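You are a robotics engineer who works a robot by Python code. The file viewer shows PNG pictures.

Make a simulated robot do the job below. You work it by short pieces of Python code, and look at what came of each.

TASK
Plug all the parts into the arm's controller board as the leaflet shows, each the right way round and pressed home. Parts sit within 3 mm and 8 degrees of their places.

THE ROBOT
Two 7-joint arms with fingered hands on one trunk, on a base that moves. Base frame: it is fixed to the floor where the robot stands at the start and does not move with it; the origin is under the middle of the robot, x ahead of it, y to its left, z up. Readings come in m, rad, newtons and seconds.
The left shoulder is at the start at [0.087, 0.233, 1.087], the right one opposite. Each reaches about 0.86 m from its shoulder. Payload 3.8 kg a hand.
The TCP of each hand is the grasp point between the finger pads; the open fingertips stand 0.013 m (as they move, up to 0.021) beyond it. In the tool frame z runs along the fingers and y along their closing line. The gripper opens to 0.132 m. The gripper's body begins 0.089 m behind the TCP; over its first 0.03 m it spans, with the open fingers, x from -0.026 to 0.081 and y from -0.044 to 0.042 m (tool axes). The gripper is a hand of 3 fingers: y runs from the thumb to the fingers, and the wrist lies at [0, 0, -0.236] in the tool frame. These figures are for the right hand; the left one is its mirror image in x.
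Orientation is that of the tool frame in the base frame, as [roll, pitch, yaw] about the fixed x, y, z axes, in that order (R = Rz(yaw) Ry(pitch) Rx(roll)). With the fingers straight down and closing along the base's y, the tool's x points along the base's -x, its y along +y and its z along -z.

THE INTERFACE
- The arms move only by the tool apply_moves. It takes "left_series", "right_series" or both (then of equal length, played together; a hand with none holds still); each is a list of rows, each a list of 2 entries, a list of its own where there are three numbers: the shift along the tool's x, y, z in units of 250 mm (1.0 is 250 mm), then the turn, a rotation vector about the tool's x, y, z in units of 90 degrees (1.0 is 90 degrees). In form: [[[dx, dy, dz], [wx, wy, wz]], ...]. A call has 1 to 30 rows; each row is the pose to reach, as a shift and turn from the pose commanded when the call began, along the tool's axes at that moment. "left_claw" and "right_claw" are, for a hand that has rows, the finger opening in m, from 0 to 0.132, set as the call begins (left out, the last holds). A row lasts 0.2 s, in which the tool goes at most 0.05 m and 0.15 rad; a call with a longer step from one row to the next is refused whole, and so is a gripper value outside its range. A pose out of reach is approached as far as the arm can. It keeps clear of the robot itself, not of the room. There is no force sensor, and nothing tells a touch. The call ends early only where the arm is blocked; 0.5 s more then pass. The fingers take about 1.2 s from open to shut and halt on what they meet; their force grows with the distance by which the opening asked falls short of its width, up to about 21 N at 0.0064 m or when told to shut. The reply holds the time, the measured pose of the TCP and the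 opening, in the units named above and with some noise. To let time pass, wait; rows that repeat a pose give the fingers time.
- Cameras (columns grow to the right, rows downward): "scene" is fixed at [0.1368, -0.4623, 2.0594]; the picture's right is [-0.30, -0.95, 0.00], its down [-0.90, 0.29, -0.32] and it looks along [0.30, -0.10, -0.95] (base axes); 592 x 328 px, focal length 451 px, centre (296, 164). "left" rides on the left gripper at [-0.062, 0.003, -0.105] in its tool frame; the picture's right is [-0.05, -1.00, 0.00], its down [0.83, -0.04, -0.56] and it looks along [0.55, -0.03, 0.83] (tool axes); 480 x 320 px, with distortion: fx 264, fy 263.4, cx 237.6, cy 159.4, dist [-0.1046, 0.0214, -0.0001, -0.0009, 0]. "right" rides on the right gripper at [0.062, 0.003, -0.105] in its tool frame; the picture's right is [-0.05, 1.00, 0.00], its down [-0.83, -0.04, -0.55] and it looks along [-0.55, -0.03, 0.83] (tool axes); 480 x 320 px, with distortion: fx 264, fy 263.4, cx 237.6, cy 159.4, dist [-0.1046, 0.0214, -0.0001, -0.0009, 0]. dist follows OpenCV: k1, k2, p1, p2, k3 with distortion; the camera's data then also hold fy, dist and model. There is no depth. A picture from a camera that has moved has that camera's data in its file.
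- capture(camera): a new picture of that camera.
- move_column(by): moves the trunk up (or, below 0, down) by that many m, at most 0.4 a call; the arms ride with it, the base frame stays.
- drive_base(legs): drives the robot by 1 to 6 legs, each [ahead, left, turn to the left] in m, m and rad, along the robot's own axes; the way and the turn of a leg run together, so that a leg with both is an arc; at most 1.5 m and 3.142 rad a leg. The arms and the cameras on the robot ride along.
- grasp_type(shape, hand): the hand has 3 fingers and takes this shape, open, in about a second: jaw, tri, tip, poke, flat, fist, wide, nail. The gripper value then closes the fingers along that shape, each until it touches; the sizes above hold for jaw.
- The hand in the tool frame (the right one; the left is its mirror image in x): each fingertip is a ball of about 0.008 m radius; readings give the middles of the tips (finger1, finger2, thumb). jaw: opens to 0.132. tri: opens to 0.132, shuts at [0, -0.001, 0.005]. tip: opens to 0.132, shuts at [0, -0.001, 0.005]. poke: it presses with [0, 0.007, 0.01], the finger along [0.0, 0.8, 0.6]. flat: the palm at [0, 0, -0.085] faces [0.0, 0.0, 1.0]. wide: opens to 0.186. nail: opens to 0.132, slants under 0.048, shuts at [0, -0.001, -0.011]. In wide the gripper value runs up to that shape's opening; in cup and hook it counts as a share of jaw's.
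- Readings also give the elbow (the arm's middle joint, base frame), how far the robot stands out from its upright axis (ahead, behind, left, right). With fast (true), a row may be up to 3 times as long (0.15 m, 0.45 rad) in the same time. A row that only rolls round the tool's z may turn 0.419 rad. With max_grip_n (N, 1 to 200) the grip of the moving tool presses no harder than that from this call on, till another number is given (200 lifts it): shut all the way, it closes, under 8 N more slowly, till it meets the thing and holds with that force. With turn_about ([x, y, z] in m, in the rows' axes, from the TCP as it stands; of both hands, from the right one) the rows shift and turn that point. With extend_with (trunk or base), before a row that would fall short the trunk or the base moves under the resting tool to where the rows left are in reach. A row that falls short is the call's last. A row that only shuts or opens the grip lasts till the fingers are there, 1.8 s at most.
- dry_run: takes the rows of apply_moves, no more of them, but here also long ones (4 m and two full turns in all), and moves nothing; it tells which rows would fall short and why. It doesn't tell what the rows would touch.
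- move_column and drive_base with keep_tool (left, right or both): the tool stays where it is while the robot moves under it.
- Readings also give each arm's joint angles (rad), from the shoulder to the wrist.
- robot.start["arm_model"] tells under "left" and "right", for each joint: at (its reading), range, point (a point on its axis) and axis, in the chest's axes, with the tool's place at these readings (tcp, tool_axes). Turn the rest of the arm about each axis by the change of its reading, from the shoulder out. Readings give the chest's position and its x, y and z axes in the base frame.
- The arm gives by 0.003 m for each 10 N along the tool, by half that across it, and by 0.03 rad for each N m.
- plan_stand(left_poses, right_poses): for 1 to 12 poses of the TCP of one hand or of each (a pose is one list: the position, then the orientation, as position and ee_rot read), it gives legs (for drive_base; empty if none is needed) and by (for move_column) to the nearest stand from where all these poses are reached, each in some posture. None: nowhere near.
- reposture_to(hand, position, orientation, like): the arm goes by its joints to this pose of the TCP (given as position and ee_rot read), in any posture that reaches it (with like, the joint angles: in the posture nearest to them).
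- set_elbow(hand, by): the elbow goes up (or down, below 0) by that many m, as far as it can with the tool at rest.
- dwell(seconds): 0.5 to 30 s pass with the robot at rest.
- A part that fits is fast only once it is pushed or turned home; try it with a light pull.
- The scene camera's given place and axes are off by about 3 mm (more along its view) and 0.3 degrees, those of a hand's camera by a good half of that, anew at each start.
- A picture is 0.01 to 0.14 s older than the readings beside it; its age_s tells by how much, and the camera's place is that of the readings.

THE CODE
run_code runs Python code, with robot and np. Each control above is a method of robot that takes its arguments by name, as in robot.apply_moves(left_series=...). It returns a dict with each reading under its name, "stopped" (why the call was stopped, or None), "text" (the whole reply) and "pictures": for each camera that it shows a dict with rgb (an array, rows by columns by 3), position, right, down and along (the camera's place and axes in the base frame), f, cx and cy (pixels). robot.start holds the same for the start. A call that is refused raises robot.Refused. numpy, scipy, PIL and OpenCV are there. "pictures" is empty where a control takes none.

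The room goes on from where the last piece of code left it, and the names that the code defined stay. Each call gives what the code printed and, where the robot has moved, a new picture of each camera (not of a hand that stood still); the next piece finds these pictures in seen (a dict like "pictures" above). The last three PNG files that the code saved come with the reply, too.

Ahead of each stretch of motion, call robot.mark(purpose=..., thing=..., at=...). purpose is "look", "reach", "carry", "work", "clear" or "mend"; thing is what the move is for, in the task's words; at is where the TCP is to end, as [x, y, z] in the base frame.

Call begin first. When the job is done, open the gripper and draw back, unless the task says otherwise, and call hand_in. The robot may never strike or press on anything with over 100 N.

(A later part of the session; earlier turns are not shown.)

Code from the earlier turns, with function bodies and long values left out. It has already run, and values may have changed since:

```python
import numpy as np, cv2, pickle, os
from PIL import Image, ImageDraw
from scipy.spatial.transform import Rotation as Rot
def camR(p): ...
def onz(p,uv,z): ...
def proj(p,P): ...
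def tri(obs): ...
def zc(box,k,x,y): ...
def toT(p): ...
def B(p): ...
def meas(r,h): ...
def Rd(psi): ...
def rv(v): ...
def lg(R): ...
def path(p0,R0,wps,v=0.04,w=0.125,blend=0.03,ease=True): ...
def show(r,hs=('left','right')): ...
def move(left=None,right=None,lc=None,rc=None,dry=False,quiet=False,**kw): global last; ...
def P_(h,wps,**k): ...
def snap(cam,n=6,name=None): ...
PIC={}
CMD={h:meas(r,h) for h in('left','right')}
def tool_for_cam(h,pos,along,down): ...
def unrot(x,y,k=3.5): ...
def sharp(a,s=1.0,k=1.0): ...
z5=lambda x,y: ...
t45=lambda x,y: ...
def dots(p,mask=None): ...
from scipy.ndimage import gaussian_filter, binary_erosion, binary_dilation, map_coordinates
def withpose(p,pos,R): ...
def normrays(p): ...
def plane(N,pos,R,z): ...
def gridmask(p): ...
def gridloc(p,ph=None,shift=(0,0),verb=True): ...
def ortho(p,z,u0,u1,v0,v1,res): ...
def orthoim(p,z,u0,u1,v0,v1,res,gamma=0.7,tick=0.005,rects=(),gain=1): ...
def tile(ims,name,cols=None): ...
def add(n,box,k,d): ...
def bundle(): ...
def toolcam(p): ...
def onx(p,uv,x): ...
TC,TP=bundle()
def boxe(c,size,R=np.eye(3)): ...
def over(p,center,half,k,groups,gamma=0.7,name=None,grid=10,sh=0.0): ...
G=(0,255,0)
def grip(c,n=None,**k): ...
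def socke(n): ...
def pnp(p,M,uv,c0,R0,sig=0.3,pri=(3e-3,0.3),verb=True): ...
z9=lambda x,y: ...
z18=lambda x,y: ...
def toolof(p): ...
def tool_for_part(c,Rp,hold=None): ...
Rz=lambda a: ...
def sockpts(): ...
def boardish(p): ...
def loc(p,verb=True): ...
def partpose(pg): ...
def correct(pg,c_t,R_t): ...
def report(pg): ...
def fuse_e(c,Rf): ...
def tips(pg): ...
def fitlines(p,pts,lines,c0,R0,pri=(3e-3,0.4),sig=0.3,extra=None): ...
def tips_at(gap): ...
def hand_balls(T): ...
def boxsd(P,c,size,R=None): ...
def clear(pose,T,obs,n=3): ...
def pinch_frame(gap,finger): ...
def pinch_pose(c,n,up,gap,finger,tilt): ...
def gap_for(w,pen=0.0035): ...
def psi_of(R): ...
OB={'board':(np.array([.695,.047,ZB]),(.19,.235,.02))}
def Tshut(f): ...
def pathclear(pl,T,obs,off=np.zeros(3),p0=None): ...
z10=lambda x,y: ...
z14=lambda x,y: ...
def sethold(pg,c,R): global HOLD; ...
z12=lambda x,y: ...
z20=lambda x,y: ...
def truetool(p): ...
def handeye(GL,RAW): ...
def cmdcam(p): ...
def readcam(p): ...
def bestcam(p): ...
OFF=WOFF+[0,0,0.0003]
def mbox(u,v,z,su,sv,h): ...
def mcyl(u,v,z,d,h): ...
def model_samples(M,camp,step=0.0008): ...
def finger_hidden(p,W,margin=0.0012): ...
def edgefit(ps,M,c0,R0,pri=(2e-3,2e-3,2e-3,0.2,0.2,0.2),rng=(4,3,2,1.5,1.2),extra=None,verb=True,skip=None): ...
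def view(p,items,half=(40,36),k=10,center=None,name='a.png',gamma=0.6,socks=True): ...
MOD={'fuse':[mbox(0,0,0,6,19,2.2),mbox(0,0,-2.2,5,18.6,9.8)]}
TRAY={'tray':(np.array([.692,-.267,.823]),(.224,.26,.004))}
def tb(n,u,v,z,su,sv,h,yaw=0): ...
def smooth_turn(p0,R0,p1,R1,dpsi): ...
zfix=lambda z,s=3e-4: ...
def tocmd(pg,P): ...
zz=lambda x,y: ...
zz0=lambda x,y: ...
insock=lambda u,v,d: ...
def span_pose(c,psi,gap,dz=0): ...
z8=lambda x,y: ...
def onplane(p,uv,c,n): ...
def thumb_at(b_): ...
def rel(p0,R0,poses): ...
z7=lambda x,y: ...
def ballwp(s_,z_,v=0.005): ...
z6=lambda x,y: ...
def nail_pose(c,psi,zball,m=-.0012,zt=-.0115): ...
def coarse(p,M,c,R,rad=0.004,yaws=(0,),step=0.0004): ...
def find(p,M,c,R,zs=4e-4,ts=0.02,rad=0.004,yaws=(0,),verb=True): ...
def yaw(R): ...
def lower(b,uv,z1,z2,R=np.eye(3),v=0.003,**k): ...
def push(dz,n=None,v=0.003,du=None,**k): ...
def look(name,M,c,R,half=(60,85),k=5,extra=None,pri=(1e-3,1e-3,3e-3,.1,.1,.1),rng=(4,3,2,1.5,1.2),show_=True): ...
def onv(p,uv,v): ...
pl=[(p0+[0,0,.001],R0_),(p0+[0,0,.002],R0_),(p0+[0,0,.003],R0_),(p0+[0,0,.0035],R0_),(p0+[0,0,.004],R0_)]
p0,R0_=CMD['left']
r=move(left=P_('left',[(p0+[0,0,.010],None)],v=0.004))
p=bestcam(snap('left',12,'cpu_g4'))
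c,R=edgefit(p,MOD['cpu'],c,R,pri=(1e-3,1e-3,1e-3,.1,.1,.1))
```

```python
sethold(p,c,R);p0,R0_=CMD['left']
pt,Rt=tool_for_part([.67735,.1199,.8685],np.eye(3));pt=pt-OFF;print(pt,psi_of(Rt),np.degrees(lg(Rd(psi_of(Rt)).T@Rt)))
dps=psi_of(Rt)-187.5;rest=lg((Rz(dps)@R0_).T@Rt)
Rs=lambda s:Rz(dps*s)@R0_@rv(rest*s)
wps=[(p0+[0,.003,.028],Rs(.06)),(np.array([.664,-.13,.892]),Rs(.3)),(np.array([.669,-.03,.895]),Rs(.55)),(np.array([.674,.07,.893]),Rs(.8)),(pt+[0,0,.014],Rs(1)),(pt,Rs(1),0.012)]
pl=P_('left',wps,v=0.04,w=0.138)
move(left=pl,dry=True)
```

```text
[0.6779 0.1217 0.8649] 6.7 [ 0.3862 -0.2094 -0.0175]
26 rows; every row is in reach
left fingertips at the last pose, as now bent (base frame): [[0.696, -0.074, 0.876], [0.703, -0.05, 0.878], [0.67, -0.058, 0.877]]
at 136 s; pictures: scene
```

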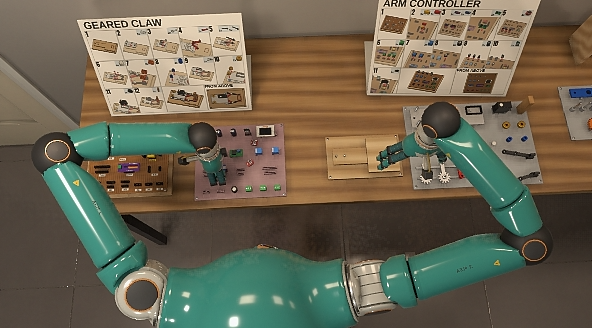

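```python
r=move(left=pl);print(r['left_fingertips'])
b=loc(snap('left',12,'cpu_b'));c,R=report(b)
c,R=edgefit(b,MOD['cpu'],c,R,pri=(1e-3,1e-3,1e-3,.1,.1,.1));tips(b)
view(b,[(MOD['cpu'],c,R,G)],half=(70,75),k=6)
```

```text
t 141.2 stopped None chest [0.1859, -0.3917, 1.0732]
left T [0.6778 0.1217 0.8649] err mm [-0.2  0.  -0. ] rot err deg [ 0.04 -0.   -0.03] open 0.0118 q [2.039, 1.873, -1.71, 1.888, -1.356, 1.347, -2.618]
[[-0.0119, 0.012, -0.01], [0.0129, 0.0151, -0.0118], [-0.0004, -0.0164, -0.0113]]
cell 0 0 cost 0.079 next 0.142 | tool-cmd mm [ 0.66 -0.07 -0.86] deg [ 0.16 -0.07 -0.02]
part [677.3  121.04 868.87] [ 0.2 -0.1 -0. ]
fit [677.11 121.04 868.17] rpy [1.5 0.7 0.3] | n 357 med 0.23 sd [0.05 0.19 0.32] [0.5 0.9 0.1]
tips [[691.9, 111.2, 874.0], [692.1, 136.2, 875.8], [662.4, 119.3, 875.4]]
box (170, 73) k 6
at 141 s; pictures: scene, left, a.png
```

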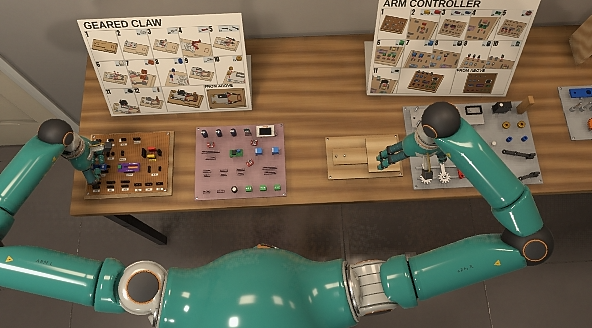

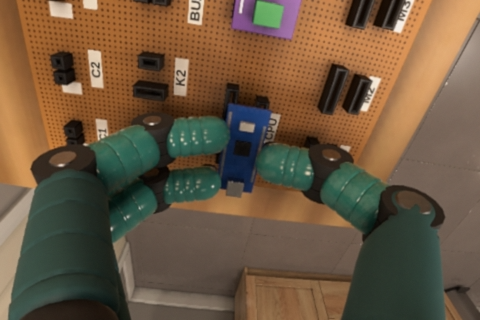

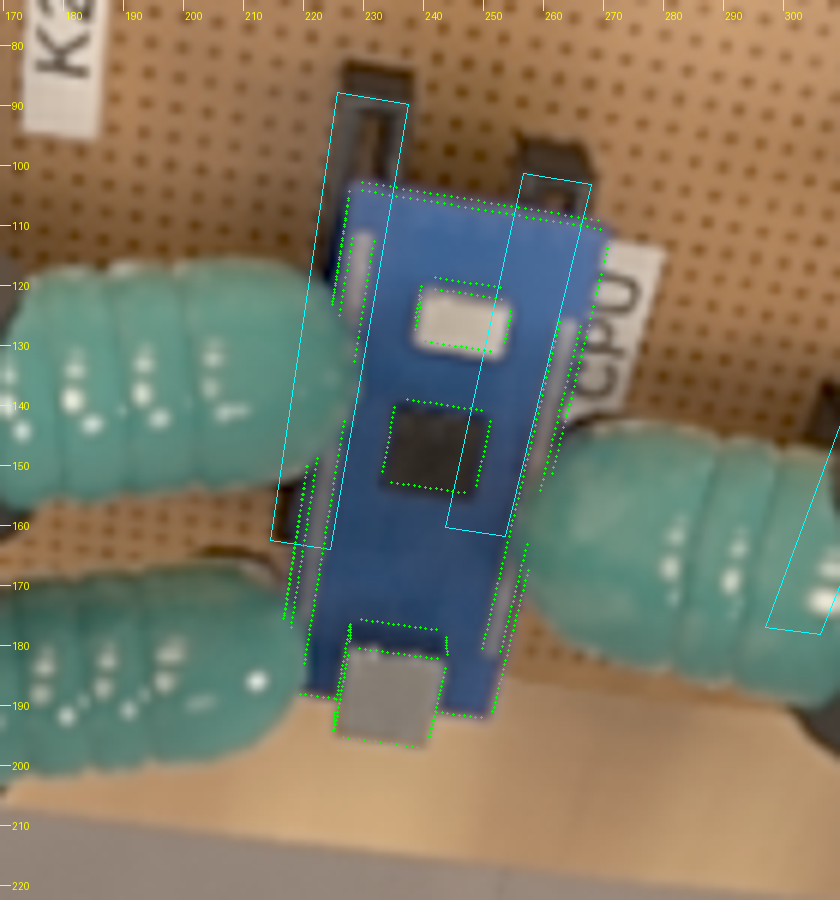

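```python
Rm=rv(lg(R)*np.array([.6,.6,1]));sethold(b,c+[0,0,.0003],Rm)
r=lower(b,(.67735,.1199),.863,.857);print(r['left_fingertips'])
b=loc(snap('left',12,'cpu_b2'));c,R=report(b)
c,R=edgefit(b,MOD['cpu'],c,R,pri=(1e-3,1e-3,1e-3,.1,.1,.1));tips(b)
view(b,[(MOD['cpu'],c,R,G)],half=(70,75),k=6)
```

```text
t 142.4 stopped None chest [0.1849, -0.3919, 1.0738]
left T [0.6779 0.1218 0.8576] err mm [-0.3  1.4  4.2] rot err deg [ 0.17 -0.22  0.4 ] open 0.0117 q [2.019, 1.874, -1.717, 1.89, -1.354, 1.307, -2.625]
[[-0.0119, 0.012, -0.01], [0.0125, 0.0135, -0.0127], [0.0001, -0.0173, -0.0111]]
cell 0 0 cost 0.071 next 0.125 | tool-cmd mm [ 0.72 -0.16  2.51] deg [ 0.24 -0.29  0.29]
part [677.4  119.8  860.36] [ 0.1 -0.2  0.3]
fit [677.29 119.86 860.4 ] rpy [1.7 0.6 0.6] | n 367 med 0.29 sd [0.05 0.2  0.34] [0.5 1.  0.1]
tips [[692.2, 110.0, 866.2], [690.8, 134.5, 868.5], [661.7, 118.5, 867.0]]
box (170, 73) k 6
at 142 s; pictures: scene, left, a.png
```

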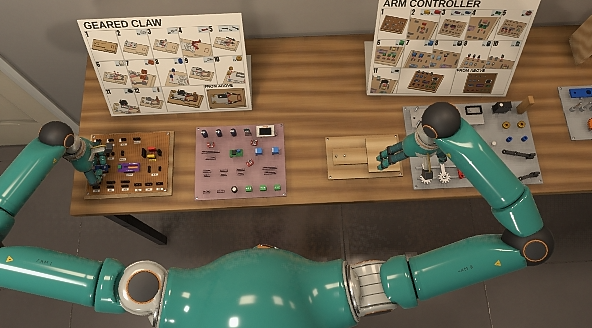

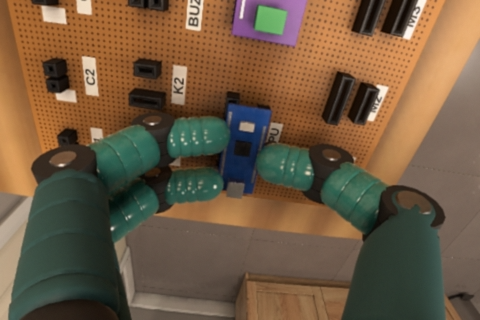

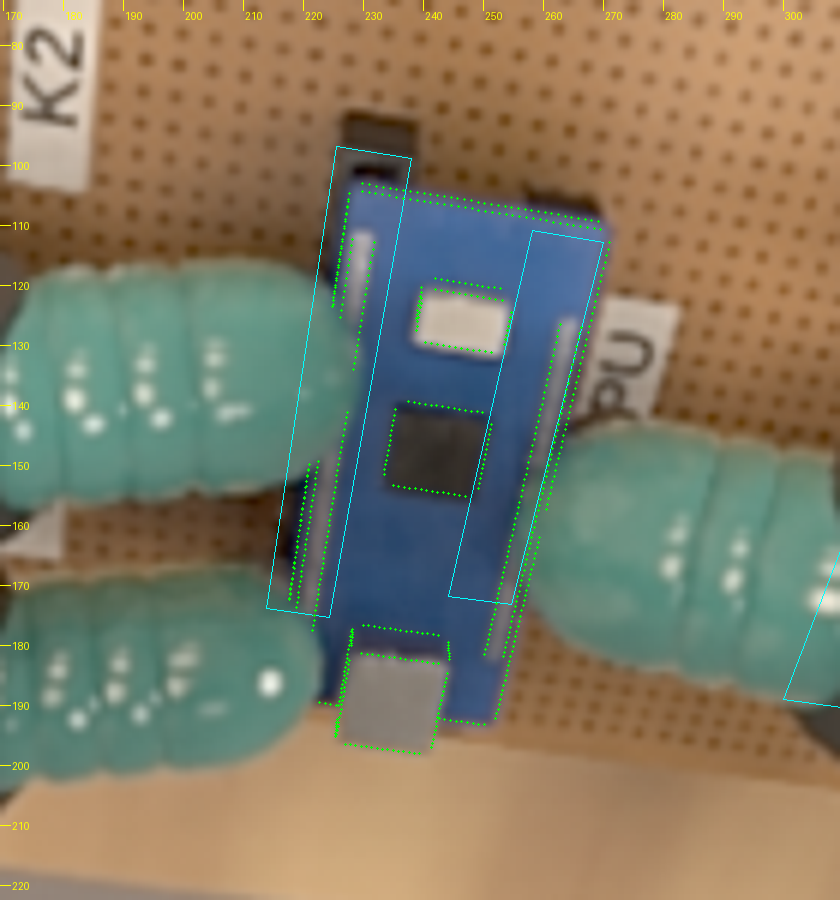

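```python
robot.mark(purpose='work',thing='blue nano board',at=B([.678,.1205,.851]))
r=push(.0055,15)
b=loc(snap('left',12,'cpu_b3'));c,R=report(b)
c,R=edgefit(b,MOD['cpu'],c,R,pri=(1e-3,1e-3,1.5e-3,.1,.1,.1));tips(b)
view(b,[(MOD['cpu'],c,R,G)],half=(70,75),k=6)
```

```text
t 143.5 stopped None chest [0.1849, -0.3908, 1.0739]
left T [0.6771 0.1212 0.8541] err mm [-0.7  0.8  6.2] rot err deg [ 0.15 -0.51  0.29] open 0.0117 q [2.011, 1.873, -1.717, 1.892, -1.358, 1.297, -2.625]
[[-0.0119, 0.012, -0.01], [0.0123, 0.0123, -0.0145], [0.0005, -0.0156, -0.012]]
cell 0 0 cost 0.066 next 0.120 | tool-cmd mm [ 0.96 -0.8   5.51] deg [ 0.26 -0.45  0.2 ]
part [677.18 119.16 857.85] [ 0.1 -0.4  0.2]
fit [677.1  119.39 858.17] rpy [3.8 0.3 0.6] | n 324 med 0.26 sd [0.05 0.19 0.35] [0.6 1.1 0.2]
tips [[691.9, 109.4, 863.7], [689.4, 133.5, 867.8], [663.1, 118.5, 865.3]]
box (170, 74) k 6
at 143 s; pictures: scene, a.png
```

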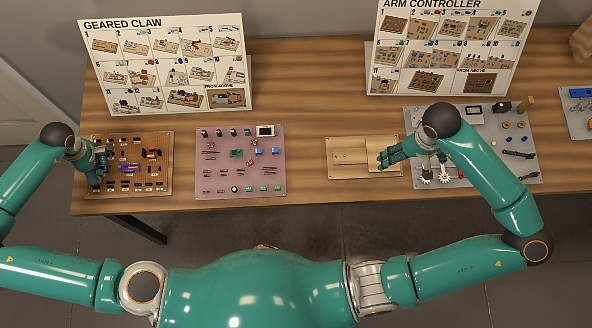

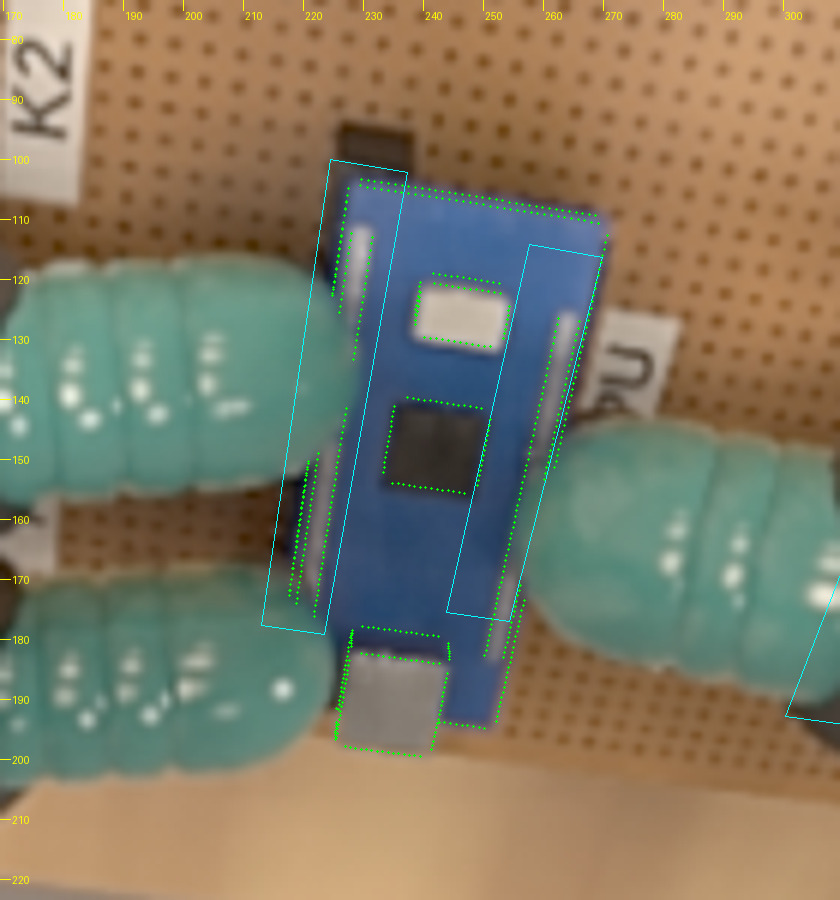

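```python
p0,R0_=CMD['left'];piv=p0+R0_@[-.012,0,-.004];Q=rv([np.radians(-5),0,0])
p1=piv+Q@(p0-piv)+[-.0002,.0006,-.002]
r=move(left=P_('left',[(p1,Q@R0_)],v=0.002,w=0.03));print(r['left_fingertips'])
b=loc(snap('left',12,'cpu_b4'))
c,R=edgefit(b,MOD['cpu'],c-[0,0,.002],rv([-.04,0,0])@R,pri=(1e-3,1e-3,1.5e-3,.1,.1,.1));tips(b)
view(b,[(MOD['cpu'],c,R,G)],half=(70,75),k=6)
```

```text
t 144.6 stopped None chest [0.1852, -0.3908, 1.0739]
left T [0.6776 0.1229 0.852 ] err mm [-0.   2.2  7.1] rot err deg [ 0.43 -0.57 -0.15] open 0.0138 q [1.991, 1.89, -1.721, 1.848, -1.265, 1.258, -2.723]
[[-0.0111, 0.0128, -0.0115], [0.0129, 0.0139, -0.0139], [0.0001, -0.0161, -0.0127]]
cell 0 0 cost 0.067 next 0.123 | tool-cmd mm [ 1.   -0.75  6.17] deg [ 0.46 -0.5  -0.13]
fit [677.81 120.01 857.57] rpy [-2.   4.8  0.1] | n 318 med 0.27 sd [0.05 0.18 0.37] [0.5 1.2 0.2]
tips [[692.4, 111.4, 863.6], [690.8, 135.5, 863.6], [662.4, 119.5, 863.7]]
box (168, 76) k 6
at 145 s; pictures: scene, left, a.png
```

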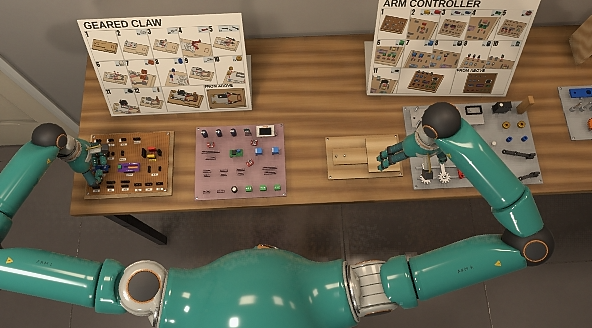

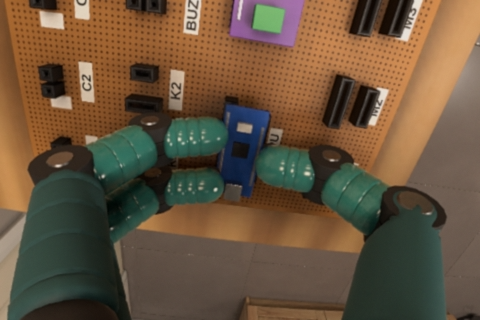

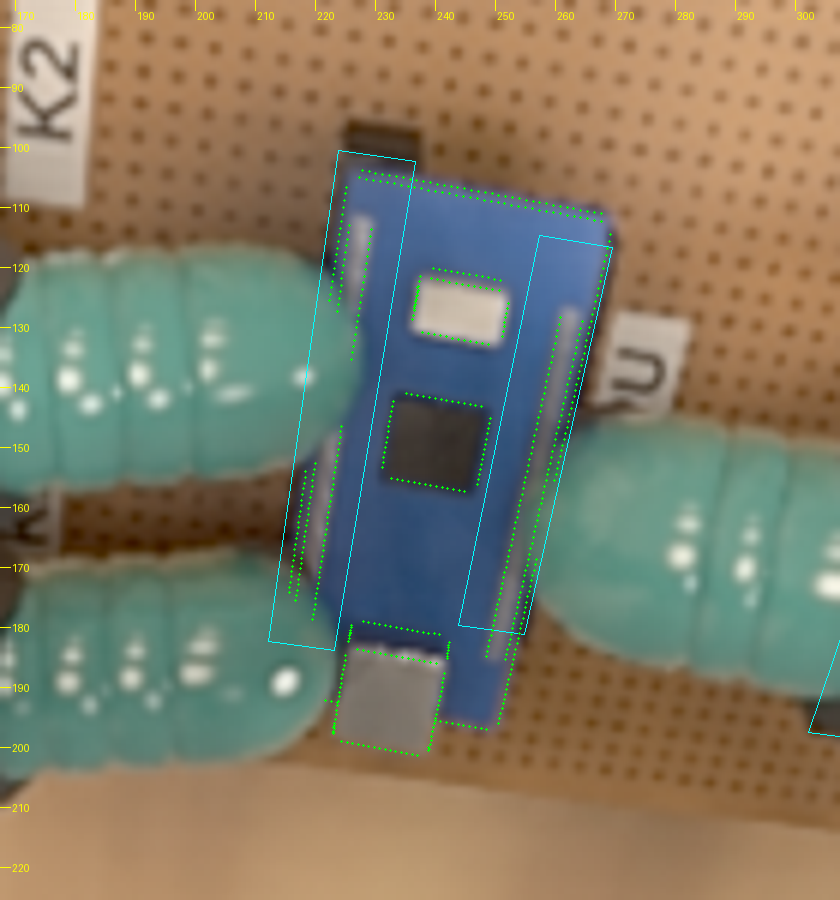

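```python
p0,R0_=CMD['left'];piv=p0+R0_@[0,0,-.002];Q=rv(np.radians([2.2,-2.5,0]))
p1=piv+Q@(p0-piv)+[-.0005,0,-.0035]
r=move(left=P_('left',[(p1,Q@R0_)],v=0.002,w=0.03),max_grip_n=21);print(r['left_fingertips'])
b=loc(snap('left',12,'cpu_b5'))
c,R=edgefit(b,MOD['cpu'],c-[0,0,.0015],np.eye(3),pri=(1e-3,1e-3,1.5e-3,.1,.1,.1));tips(b)
view(b,[(MOD['cpu'],c,R,G)],half=(70,75),k=6)
```

```text
t 145.6 stopped None chest [0.1849, -0.391, 1.0739]
left T [0.6773 0.1205 0.8499] err mm [ 0.1 -0.2  8.5] rot err deg [ 0.03 -0.29  0.05] open 0.0126 q [1.984, 1.909, -1.717, 1.901, -1.328, 1.222, -2.674]
[[-0.0111, 0.0128, -0.0115], [0.012, 0.0125, -0.0146], [0.0011, -0.0158, -0.012]]
cell 0 0 cost 0.064 next 0.123 | tool-cmd mm [ 1.05 -1.02  6.92] deg [ 0.09 -0.31  0.08]
fit [677.23 119.64 855.72] rpy [ 9.7  0.7 -0. ] | n 280 med 0.27 sd [0.05 0.17 0.36] [0.9 1.4 0.2]
tips [[691.6, 110.9, 861.1], [688.6, 134.0, 862.5], [661.8, 119.8, 859.5]]
box (169, 77) k 6
at 146 s; pictures: scene, a.png
```

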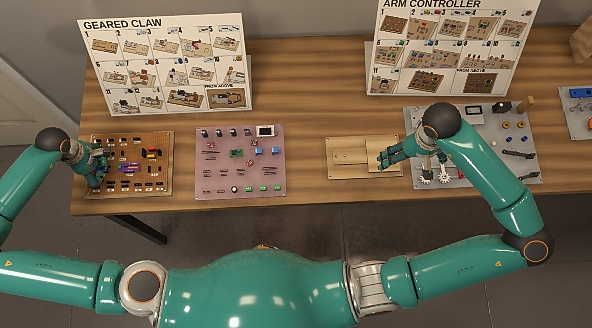

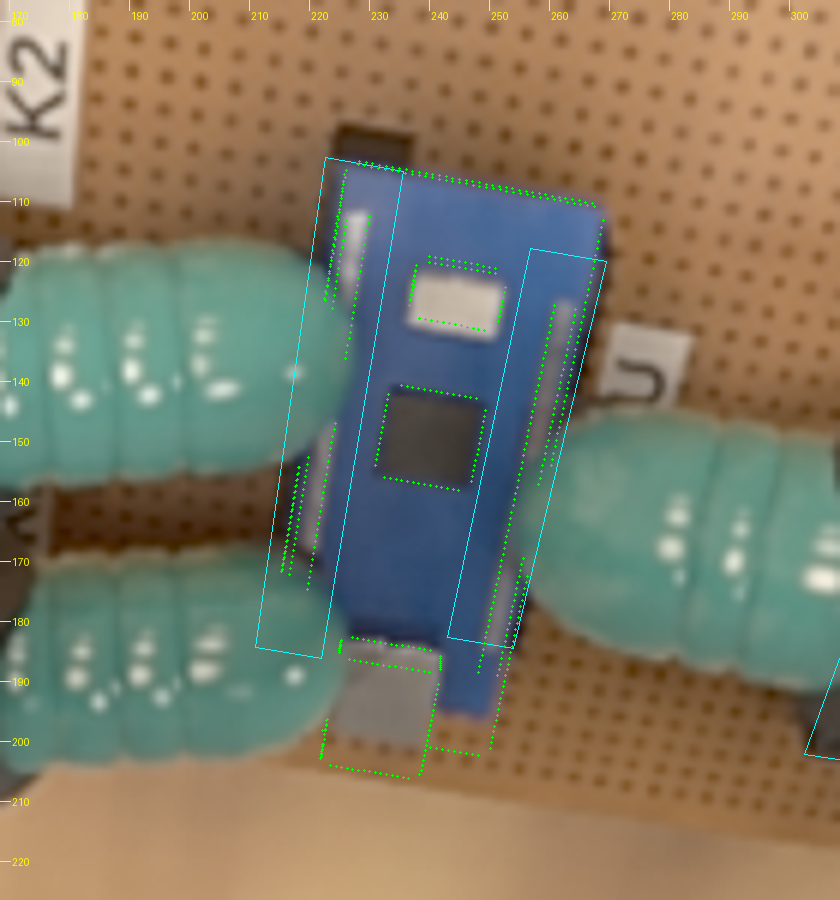

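```python
def escore(p,M,c,R):
    a=np.sqrt(gaussian_filter(np.clip(p['rgb'].astype(np.float32),0,255),(0.5,0.5,0))+4);gy,gx=np.gradient(a,axis=(0,1))
    P,D=model_samples(M,R.T@(p['position']-c),0.0007);W=P@R.T+c
    k=~finger_hidden(p,W);W,D=W[k],D[k]
    uv=proj(p,W);t=proj(p,W+D@R.T*5e-4)-uv;ln=np.linalg.norm(t,axis=1);t/=ln[:,None];w=np.minimum(1,ln/.8)
    f=lambda g:np.stack([map_coordinates(g[...,j],[uv[:,1],uv[:,0]],order=1) for j in range(3)],1)
    g=np.linalg.norm(f(gx)*-t[:,1:]+f(gy)*t[:,:1],axis=1)
    return float(np.sum(w*np.minimum(g,1.2))/w.sum())
def multifit(p,M,cs,R0,pri=(1e-3,1e-3,1.5e-3,.08,.08,.08),extra=None,rng=(2.5,1.5,1.2,1.2)):
    out=[]
    for c0 in cs:
        c,R=edgefit(p,M,np.array(c0,float),R0,pri=pri,rng=rng,verb=False,extra=extra);out.append((escore(p,M,c,R),c,R))
    out.sort(key=lambda x:-x[0]);s,c,R=out[0]
    print('best %.3f'%s,np.round(c*1e3,2),np.round(Rot.from_matrix(R).as_euler('xyz',degrees=True),1),'| others',[(round(o[0],3),round(o[1][2]*1e3,1)) for o in out[1:]])
    return c,R
def seatfit(p,M,u,v,zs,R0=np.eye(3),**k): return multifit(p,M,[(u,v,z) for z in zs],R0,**k)
c,R=seatfit(b,MOD['cpu'],.67735,.1199,(.853,.854,.855,.856,.857))
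view(b,[(MOD['cpu'],c,R,G)],half=(70,75),k=6)
```

```text
best 1.063 [677.09 119.82 854.11] [ 0.2 -0.1  0.5] | others [(1.062, np.float64(854.0)), (1.062, np.float64(853.9)), (1.004, np.float64(854.9)), (0.997, np.float64(855.5))]
box (169, 75) k 6
at 146 s; pictures: a.png
```

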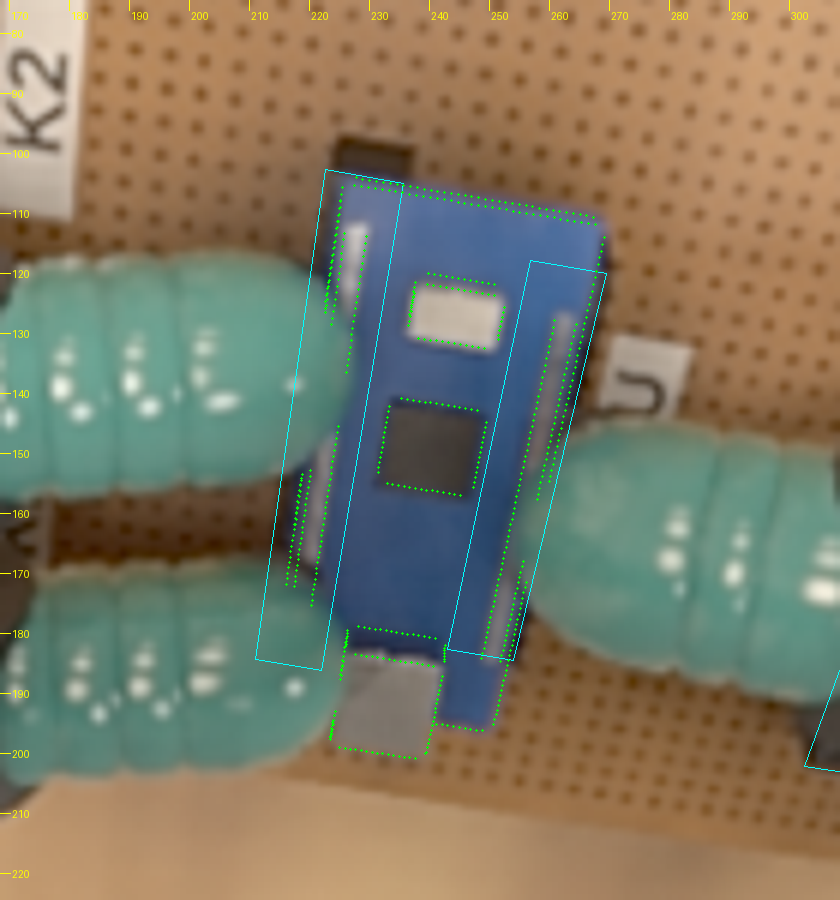

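```python
p0,R0_=CMD['left'];p1=p0+[.0006,0,.0128]
r=move(left=P_('left',[(p1,None)],v=0.004),max_grip_n=5);print(r['left_fingertips'])
b=loc(snap('left',12,'cpu_pull'));c,R=seatfit(b,MOD['cpu'],.67735,.1199,(.853,.854,.855,.856,.857));tips(b)
OB['cpu']=(np.array([.6773,.1199,.8541]),np.array([.018,.0432,.012]));OB['usb']=(np.array([.6773,.1378,.8579]),np.array([.0076,.009,.004]))
ims=[]
for k,q in (('T1',TC['T1']),('cpu_h',bestcam(PIC['cpu_h'])),('red_h2',bestcam(PIC['red_h2'])),('cpu_g4',bestcam(PIC['cpu_g4']))):
    ims.append(over(q,np.array([.712,-.2572,.838]),36,8,[],sh=.4))
tile(ims,'a.png',2)
```

```text
t 147.0 stopped None chest [0.1866, -0.3912, 1.0747]
left T [0.6785 0.1202 0.8524] err mm [ 0.7 -0.5 -1.8] rot err deg [ 0.23 -0.04 -0.02] open 0.012 q [1.984, 1.911, -1.707, 1.902, -1.325, 1.237, -2.672]
[[-0.0122, 0.0124, -0.0095], [0.0114, 0.0181, -0.0126], [0.0006, -0.0162, -0.0113]]
cell 0 0 cost 0.065 next 0.120 | tool-cmd mm [ 0.84 -0.66 -3.51] deg [ 0.23  0.01 -0.01]
best 1.099 [676.96 120.04 853.95] [-0.5  0.1  0.1] | others [(1.097, np.float64(853.8)), (1.097, np.float64(853.8)), (1.043, np.float64(854.7)), (1.043, np.float64(854.7))]
tips [[691.8, 109.9, 861.5], [694.8, 134.2, 863.1], [661.9, 119.6, 861.3]]
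box (231, 114) k 8
box (263, 188) k 8
box (230, 215) k 8
box (265, 189) k 8
at 147 s; pictures: scene, a.png
```

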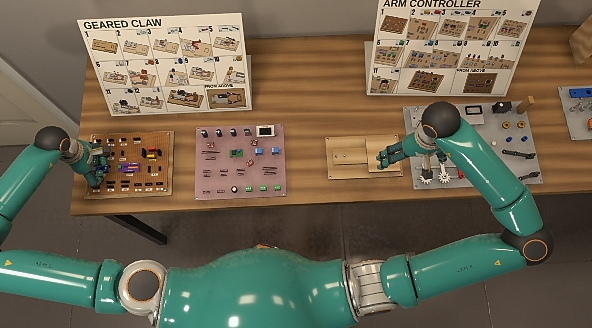

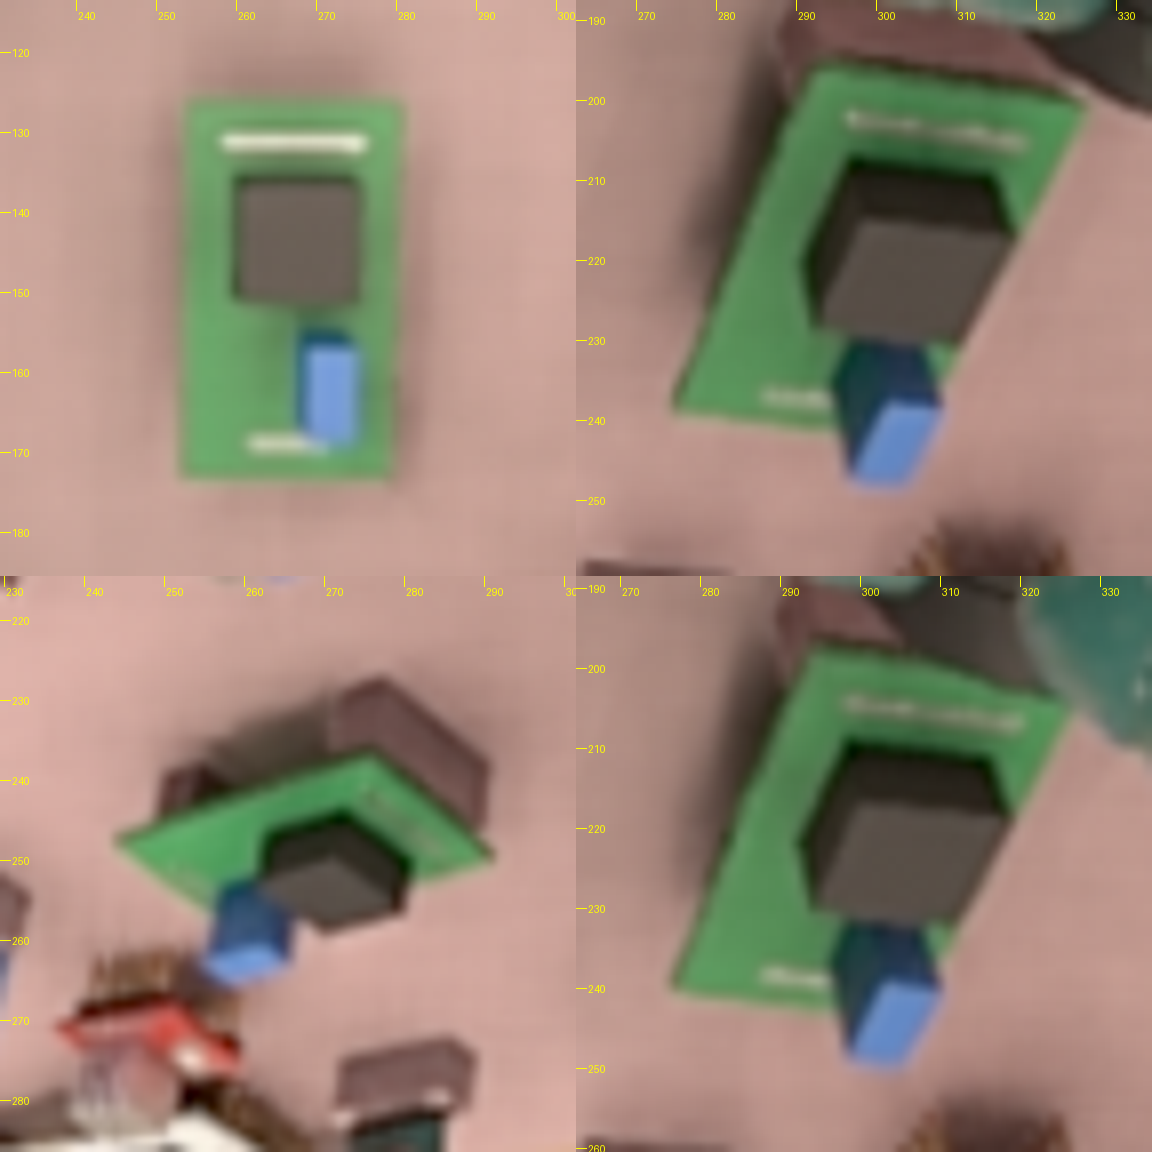

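```python
pA=TC['T1'];pB=bestcam(PIC['cpu_h']);pB=withpose(pB,pB['position']-np.array([.0008,.0002,.0004]),camR(pB))
def t2(a,b_):
    X,e=tri([(pA,np.array(a,float)),(pB,np.array(b_,float))]);return np.round(X*1e3,1),np.round(np.abs(e).max(),1)
for nm,A_,B_ in (('ind',[(260.3,136.2),(275.6,136.4),(275.3,151.6),(259.9,151.2)],[(298,214.8),(317.8,216.6),(310.8,230.7),(292.5,228.6)]),
  ('trim',[(269,156.8),(275.4,157),(275,169.5),(268.8,169.3)],[(301.5,237.6),(308.3,238.2),(303,248.5),(296.5,247.8)]),
  ('pcb',[(253.8,126),(281,126.3),(252.9,173)],[(292,195.8),(326.3,200.5),(274.5,238.8)])):
    for a,b_ in zip(A_,B_):print(nm,*t2(a,b_))
tile([over(pB,np.array([.7415,-.184,.836]),36,8,[],sh=.4),over(pA,np.array([.7415,-.184,.836]),24,12,[],sh=.4),over(pB,np.array([.678,-.301,.836]),24,12,[],sh=.4),over(pA,np.array([.742,-.3115,.836]),24,12,[],sh=.4)],'a.png',2)
```

```text
ind [ 705.9 -245.5  841.8] 0.6
ind [ 717.8 -245.5  841.2] 0.1
ind [ 717.8 -257.2  841.6] 0.2
ind [ 706.  -256.8  842.1] 0.1
trim [ 712.6 -260.7  844.6] 0.3
trim [ 717.4 -261.   844.1] 0.6
trim [ 717.4 -270.7  844.2] 0.5
trim [ 712.8 -270.4  844.6] 0.2
pcb [ 701.3 -238.4  834.6] 0.6
pcb [ 722.6 -238.6  834. ] 0.6
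pcb [ 701.3 -275.9  834.9] 0.1
box (369, 89) k 8
box (284, 29) k 12
box (207, 235) k 12
box (276, 190) k 12
at 147 s; pictures: a.png
```

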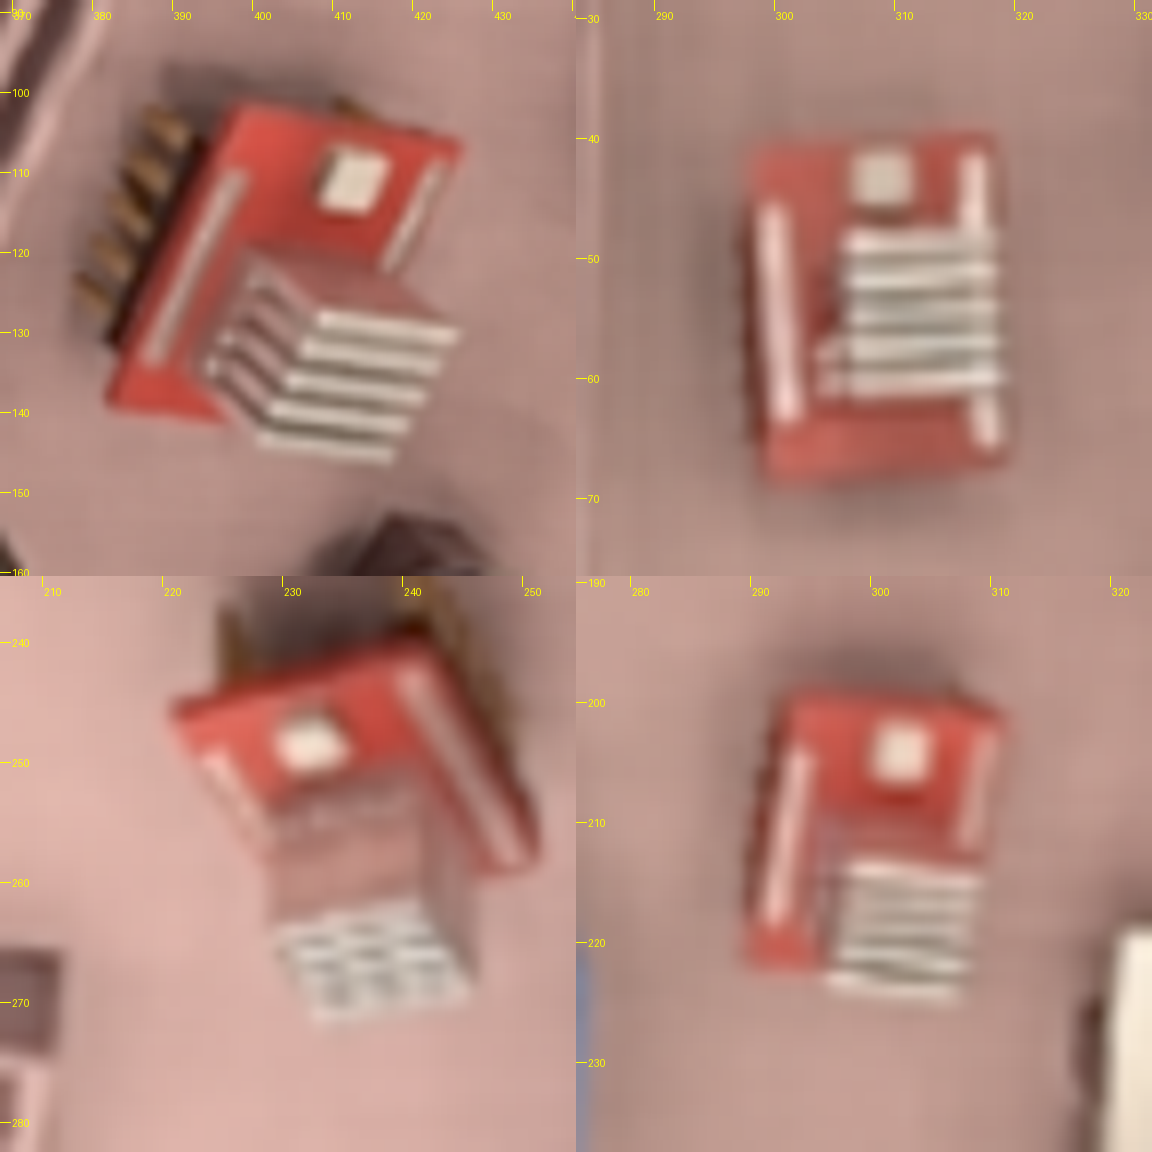

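```python
def hub(p,uv,x):
    tt,Rt=toolof(p);a=onz(p,uv,0.80);o=Rt.T@(p['position']-tt);d=Rt.T@(a-p['position']);return o+d*(x-o[0])/d[0]
for k,H in (('cpu_h',[(122,121.5),(32,165),(345,154),(424,203)]),('cpu_g4',[(151,119),(61,158),(333,153.5),(416,201)]),('sv_now',[(141.5,121),(50,160),(339,154.5),(418,202)])):
    q=bestcam(PIC[k]);T=np.array(q['read']['left_fingertips'])
    h=[hub(q,H[0],-.0195),hub(q,H[1],-.021),hub(q,H[2],-.0078),hub(q,H[3],-.0095)]
    print(k,np.round(T*1e3,1).tolist());print('  f d1',np.round((h[0]-T[0])[1:]*1e3,1),'d2',np.round((h[1]-h[0])[1:]*1e3,1),' th d1',np.round((h[2]-T[2])[1:]*1e3,1),'d2',np.round((h[3]-h[2])[1:]*1e3,1))
def nail_tips(gap): return np.array([[-.012,-.0008+gap/2,-.011],[.012,-.0008+gap/2,-.011],[0,-.0008-gap/2,-.012]])
_tri_balls=hand_balls
def nail_balls(T):
    out=[]
    for i,t in enumerate(T):
        if i<2: d1=np.array([0,.0212,-.0062]);d2=np.array([0,.0172,-.0298]);s=-1
        else:   d1=np.array([0,-.0222,-.0015]);d2=np.array([0,-.016,-.0305]);s=1
        out.append((t,.0083,i))
        for dx in(-.004,0,.004):
            for dy in (0,.003,.006):out.append((t+np.array([dx,s*dy,.010]),.0008,i))
        for a in np.linspace(.15,.85,6):out.append((t+d1*a,.0078,i))
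        for dx in(-.002,.002):out.append((t+d1+[dx,0,0],.009,i))
        for a in np.linspace(.2,.8,5):out.append((t+d1+d2*a,.009,i))
        out.append((t+d1+d2,.012,i))
    return out
def hand_balls(T): return nail_balls(T) if T[2][2]<-.005 else _tri_balls(T)
q=bestcam(PIC['cpu_h']);tt,Rt=toolof(q);im=Image.fromarray(np.clip(q['rgb'],0,255).astype(np.uint8)).resize((1440,960),Image.BICUBIC);d=ImageDraw.Draw(im)
for c_,r_,i in hand_balls(np.array(q['read']['left_fingertips'])):
    W=tt+Rt@c_;V=W-q['position'];V/=np.linalg.norm(V);e1=np.cross(V,[0,0,1.]);e1/=np.linalg.norm(e1);e2=np.cross(V,e1)
    uv=(proj(q,np.array([W+r_*(np.cos(a)*e1+np.sin(a)*e2) for a in np.linspace(0,6.3,30)]))+.5)*3;d.line([tuple(x) for x in uv],fill=(255,255,0))
im.save('a.png')
```

```text
cpu_h [[-11.8, 22.7, -10.9], [11.7, 23.3, -11.5], [-0.2, -24.2, -11.8]]
  f d1 [21.  -5.6] d2 [ 13.8 -31.5]  th d1 [-20.   -1.5] d2 [-16.1 -30.9]
cpu_g4 [[-11.9, 12.0, -10.0], [12.9, 15.1, -11.8], [-0.4, -16.4, -11.3]]
  f d1 [21.6 -3.4] d2 [ 17.6 -30.5]  th d1 [-22.6  -2.1] d2 [-18.9 -30. ]
sv_now [[-11.9, 15.8, -9.7], [11.9, 16.7, -10.4], [-0.1, -19.6, -13.8]]
  f d1 [20.8 -5.7] d2 [ 17.2 -29.7]  th d1 [-21.8  -0.1] d2 [-17.  -29.9]
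at 147 s; pictures: a.png
```

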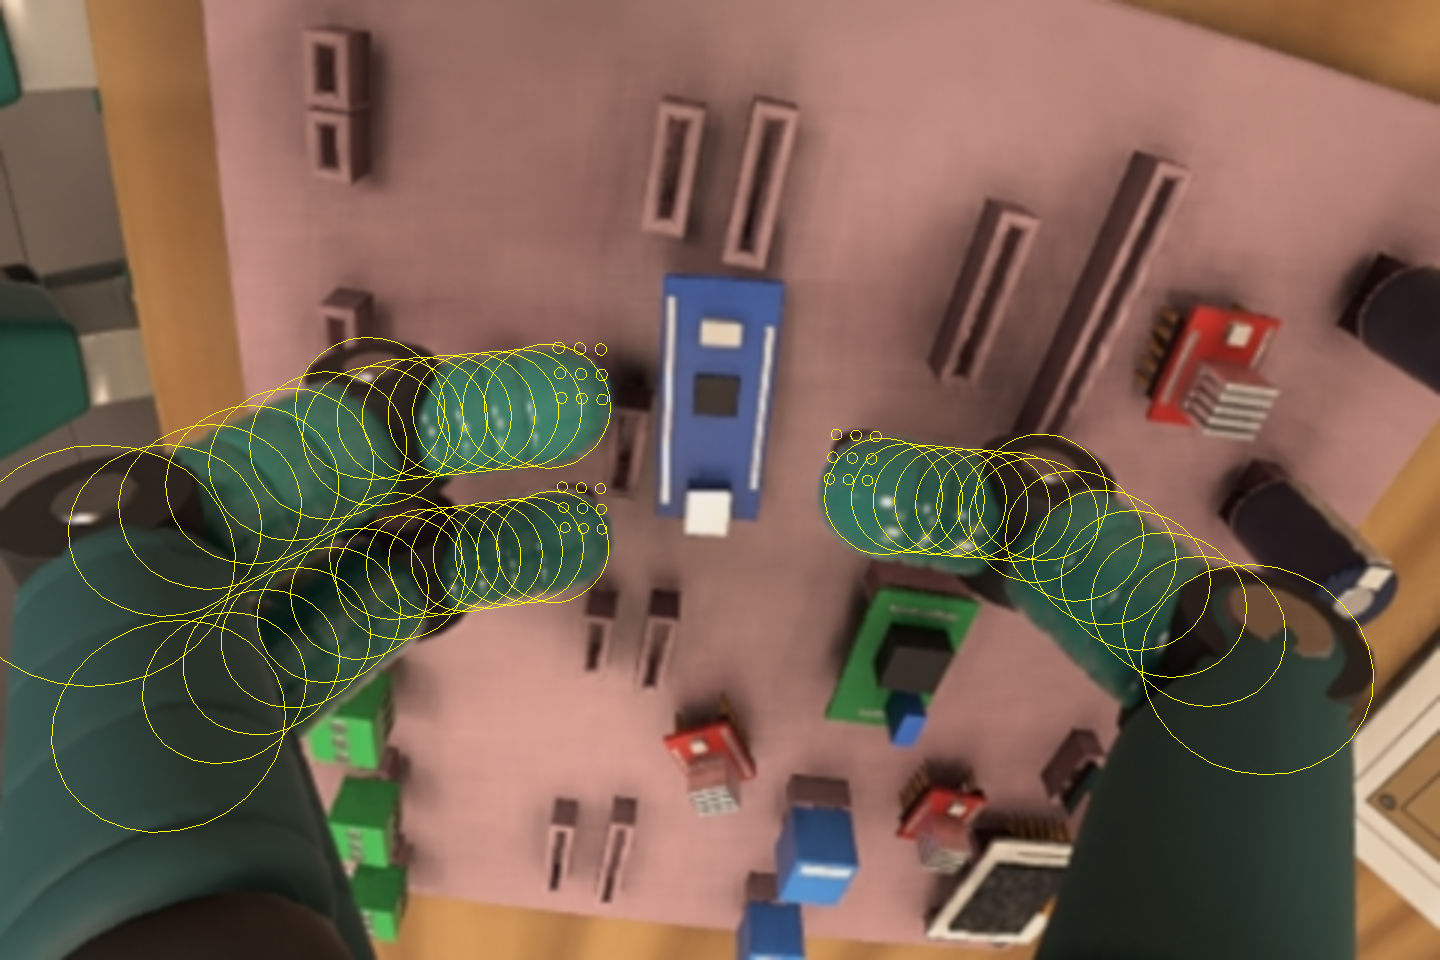

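```python
def clear(pose,T,obs,n=3):
    b=hand_balls(T);P=np.array([x[0] for x in b])@pose[1].T+pose[0];r=np.array([x[1] for x in b]);res=[]
    for k,o in obs.items():
        if k in('C1','C2','C3','buzz','cC1','cC2','cC3','cbuzz'):
            q=P-o[0];dd=np.c_[np.hypot(q[:,0],q[:,1])-o[1][0]/2,np.abs(q[:,2]+o[1][2]/2)-o[1][2]/2];d=np.linalg.norm(np.maximum(dd,0),axis=1)+np.minimum(dd.max(1),0)-r
        else:d=boxsd(P,*o)-r
        i=d.argmin();res.append((round(float(d[i])*1e3,1),k,'f1 f2 th'.split()[b[i][2]]))
    return sorted(res)[:n]
for k in('cpu','servo'):TRAY.pop(k,None)
TRAY['dB']=(np.array([.678,-.301,.845]),np.array([.016,.021,.022]),Rz(30))
for k in('dA','dC'):TRAY[k]=(TRAY[k][0]*[1,1,0]+[0,0,.845],np.array([.016,.021,.022]),TRAY[k][2])
ob={k:v for k,v in TRAY.items() if k not in('5V','tray')}
print(TRAY['C3'])
for psi,w in((0,21.5),(180,21.5),(-90,37.5),(90,37.5)):
  for s in((0,.003,.006) if psi in(0,180) else (0,)):
    for m in(0,.002):
        gap=(w+11)/1e3+2*m
        print(psi,s,m,'tray',clear(nail_pose([.712,-.2572+s],psi,.8347+.007),nail_tips(gap),ob,2),end=' ')
        if m==0:print('board',[clear(nail_pose([.6712,-.0279+s],psi,z+.007),nail_tips(gap),{k:v for k,v in OB.items() if not k.startswith('5V')},1)[0] for z in(.860,.8541)])
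        else:print()
for psi in(0,180):print('tri',psi,clear(span_pose([.712,-.2572,.835],psi,.045),tips_at(.045),ob,2),clear(span_pose([.6712,-.0279,.855],psi,.0345),tips_at(.0345),OB,3))
```

```text
(array([ 0.7722, -0.2513,  0.8567]), array([0.015, 0.015, 0.033]), array([[1., 0., 0.],
       [0., 1., 0.],
       [0., 0., 1.]]))
0 0 0 tray [(0.4, 'C3', 'f2'), (5.5, 'hd3f', 'th')] board [(-0.6, 'oled1', 'f1'), (-6.4, 'oled1', 'f1')]
0 0 0.002 tray [(-1.0, 'C3', 'f2'), (4.6, 'hd3f', 'th')] 
0 0.003 0 tray [(1.6, 'C3', 'f2'), (5.5, 'hd3f', 'th')] board [(-0.6, 'oled1', 'f1'), (-6.3, 'oled1', 'f1')]
0 0.003 0.002 tray [(0.2, 'C3', 'f2'), (4.6, 'hd3f', 'th')] 
0 0.006 0 tray [(3.1, 'C3', 'f1'), (6.0, 'hd3f', 'th')] board [(0.0, 'oled1', 'f1'), (-4.8, 'Fyel', 'f2')]
0 0.006 0.002 tray [(1.8, 'C3', 'f1'), (5.1, 'hd3f', 'th')] 
180 0 0 tray [(-0.9, 'C3', 'th'), (8.8, 'dB', 'f2')] board [(-2.0, 'Fyel', 'th'), (-7.8, 'Fyel', 'th')]
180 0 0.002 tray [(-2.6, 'C3', 'th'), (8.1, 'hd3f', 'f2')] 
180 0.003 0 tray [(-1.7, 'C3', 'th'), (8.9, 'hd3f', 'f2')] board [(-2.0, 'Fyel', 'th'), (-7.8, 'Fyel', 'th')]
180 0.003 0.002 tray [(-3.5, 'C3', 'th'), (8.1, 'hd3f', 'f2')] 
180 0.006 0 tray [(-2.0, 'C3', 'th'), (8.9, 'hd3f', 'f2')] board [(-2.0, 'Fyel', 'th'), (-7.8, 'Fyel', 'th')]
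180 0.006 0.002 tray [(-3.8, 'C3', 'th'), (8.1, 'hd3f', 'f2')] 
-90 0 0 tray [(-0.3, 'dB', 'f1'), (-0.2, 'dC', 'f2')] board [(-0.1, 'servoH', 'th'), (-6.0, 'servoH', 'th')]
-90 0 0.002 tray [(-0.8, 'dB', 'f1'), (-0.7, 'K1', 'f1')] 
90 0 0 tray [(-1.9, 'K1', 'th'), (7.4, 'hpl', 'f1')] board [(3.6, 'servoH', 'f1'), (-2.3, 'servoH', 'f1')]
90 0 0.002 tray [(-3.7, 'K1', 'th'), (7.1, 'hpl', 'f1')] 
tri 0 [(5.2, 'C3', 'f2'), (13.9, 'radio', 'f1')] [(-1.7, 'Fyel', 'f2'), (0.7, 'oled1', 'f1'), (1.1, '5V0', 'f2')]
tri 180 [(7.8, 'C3', 'th'), (9.7, 'dB', 'f2')] [(1.1, '5V0', 'f1'), (2.3, 'Fyel', 'th'), (2.4, 'board', 'f1')]
at 147 s; pictures: none, as the robot has not moved
```

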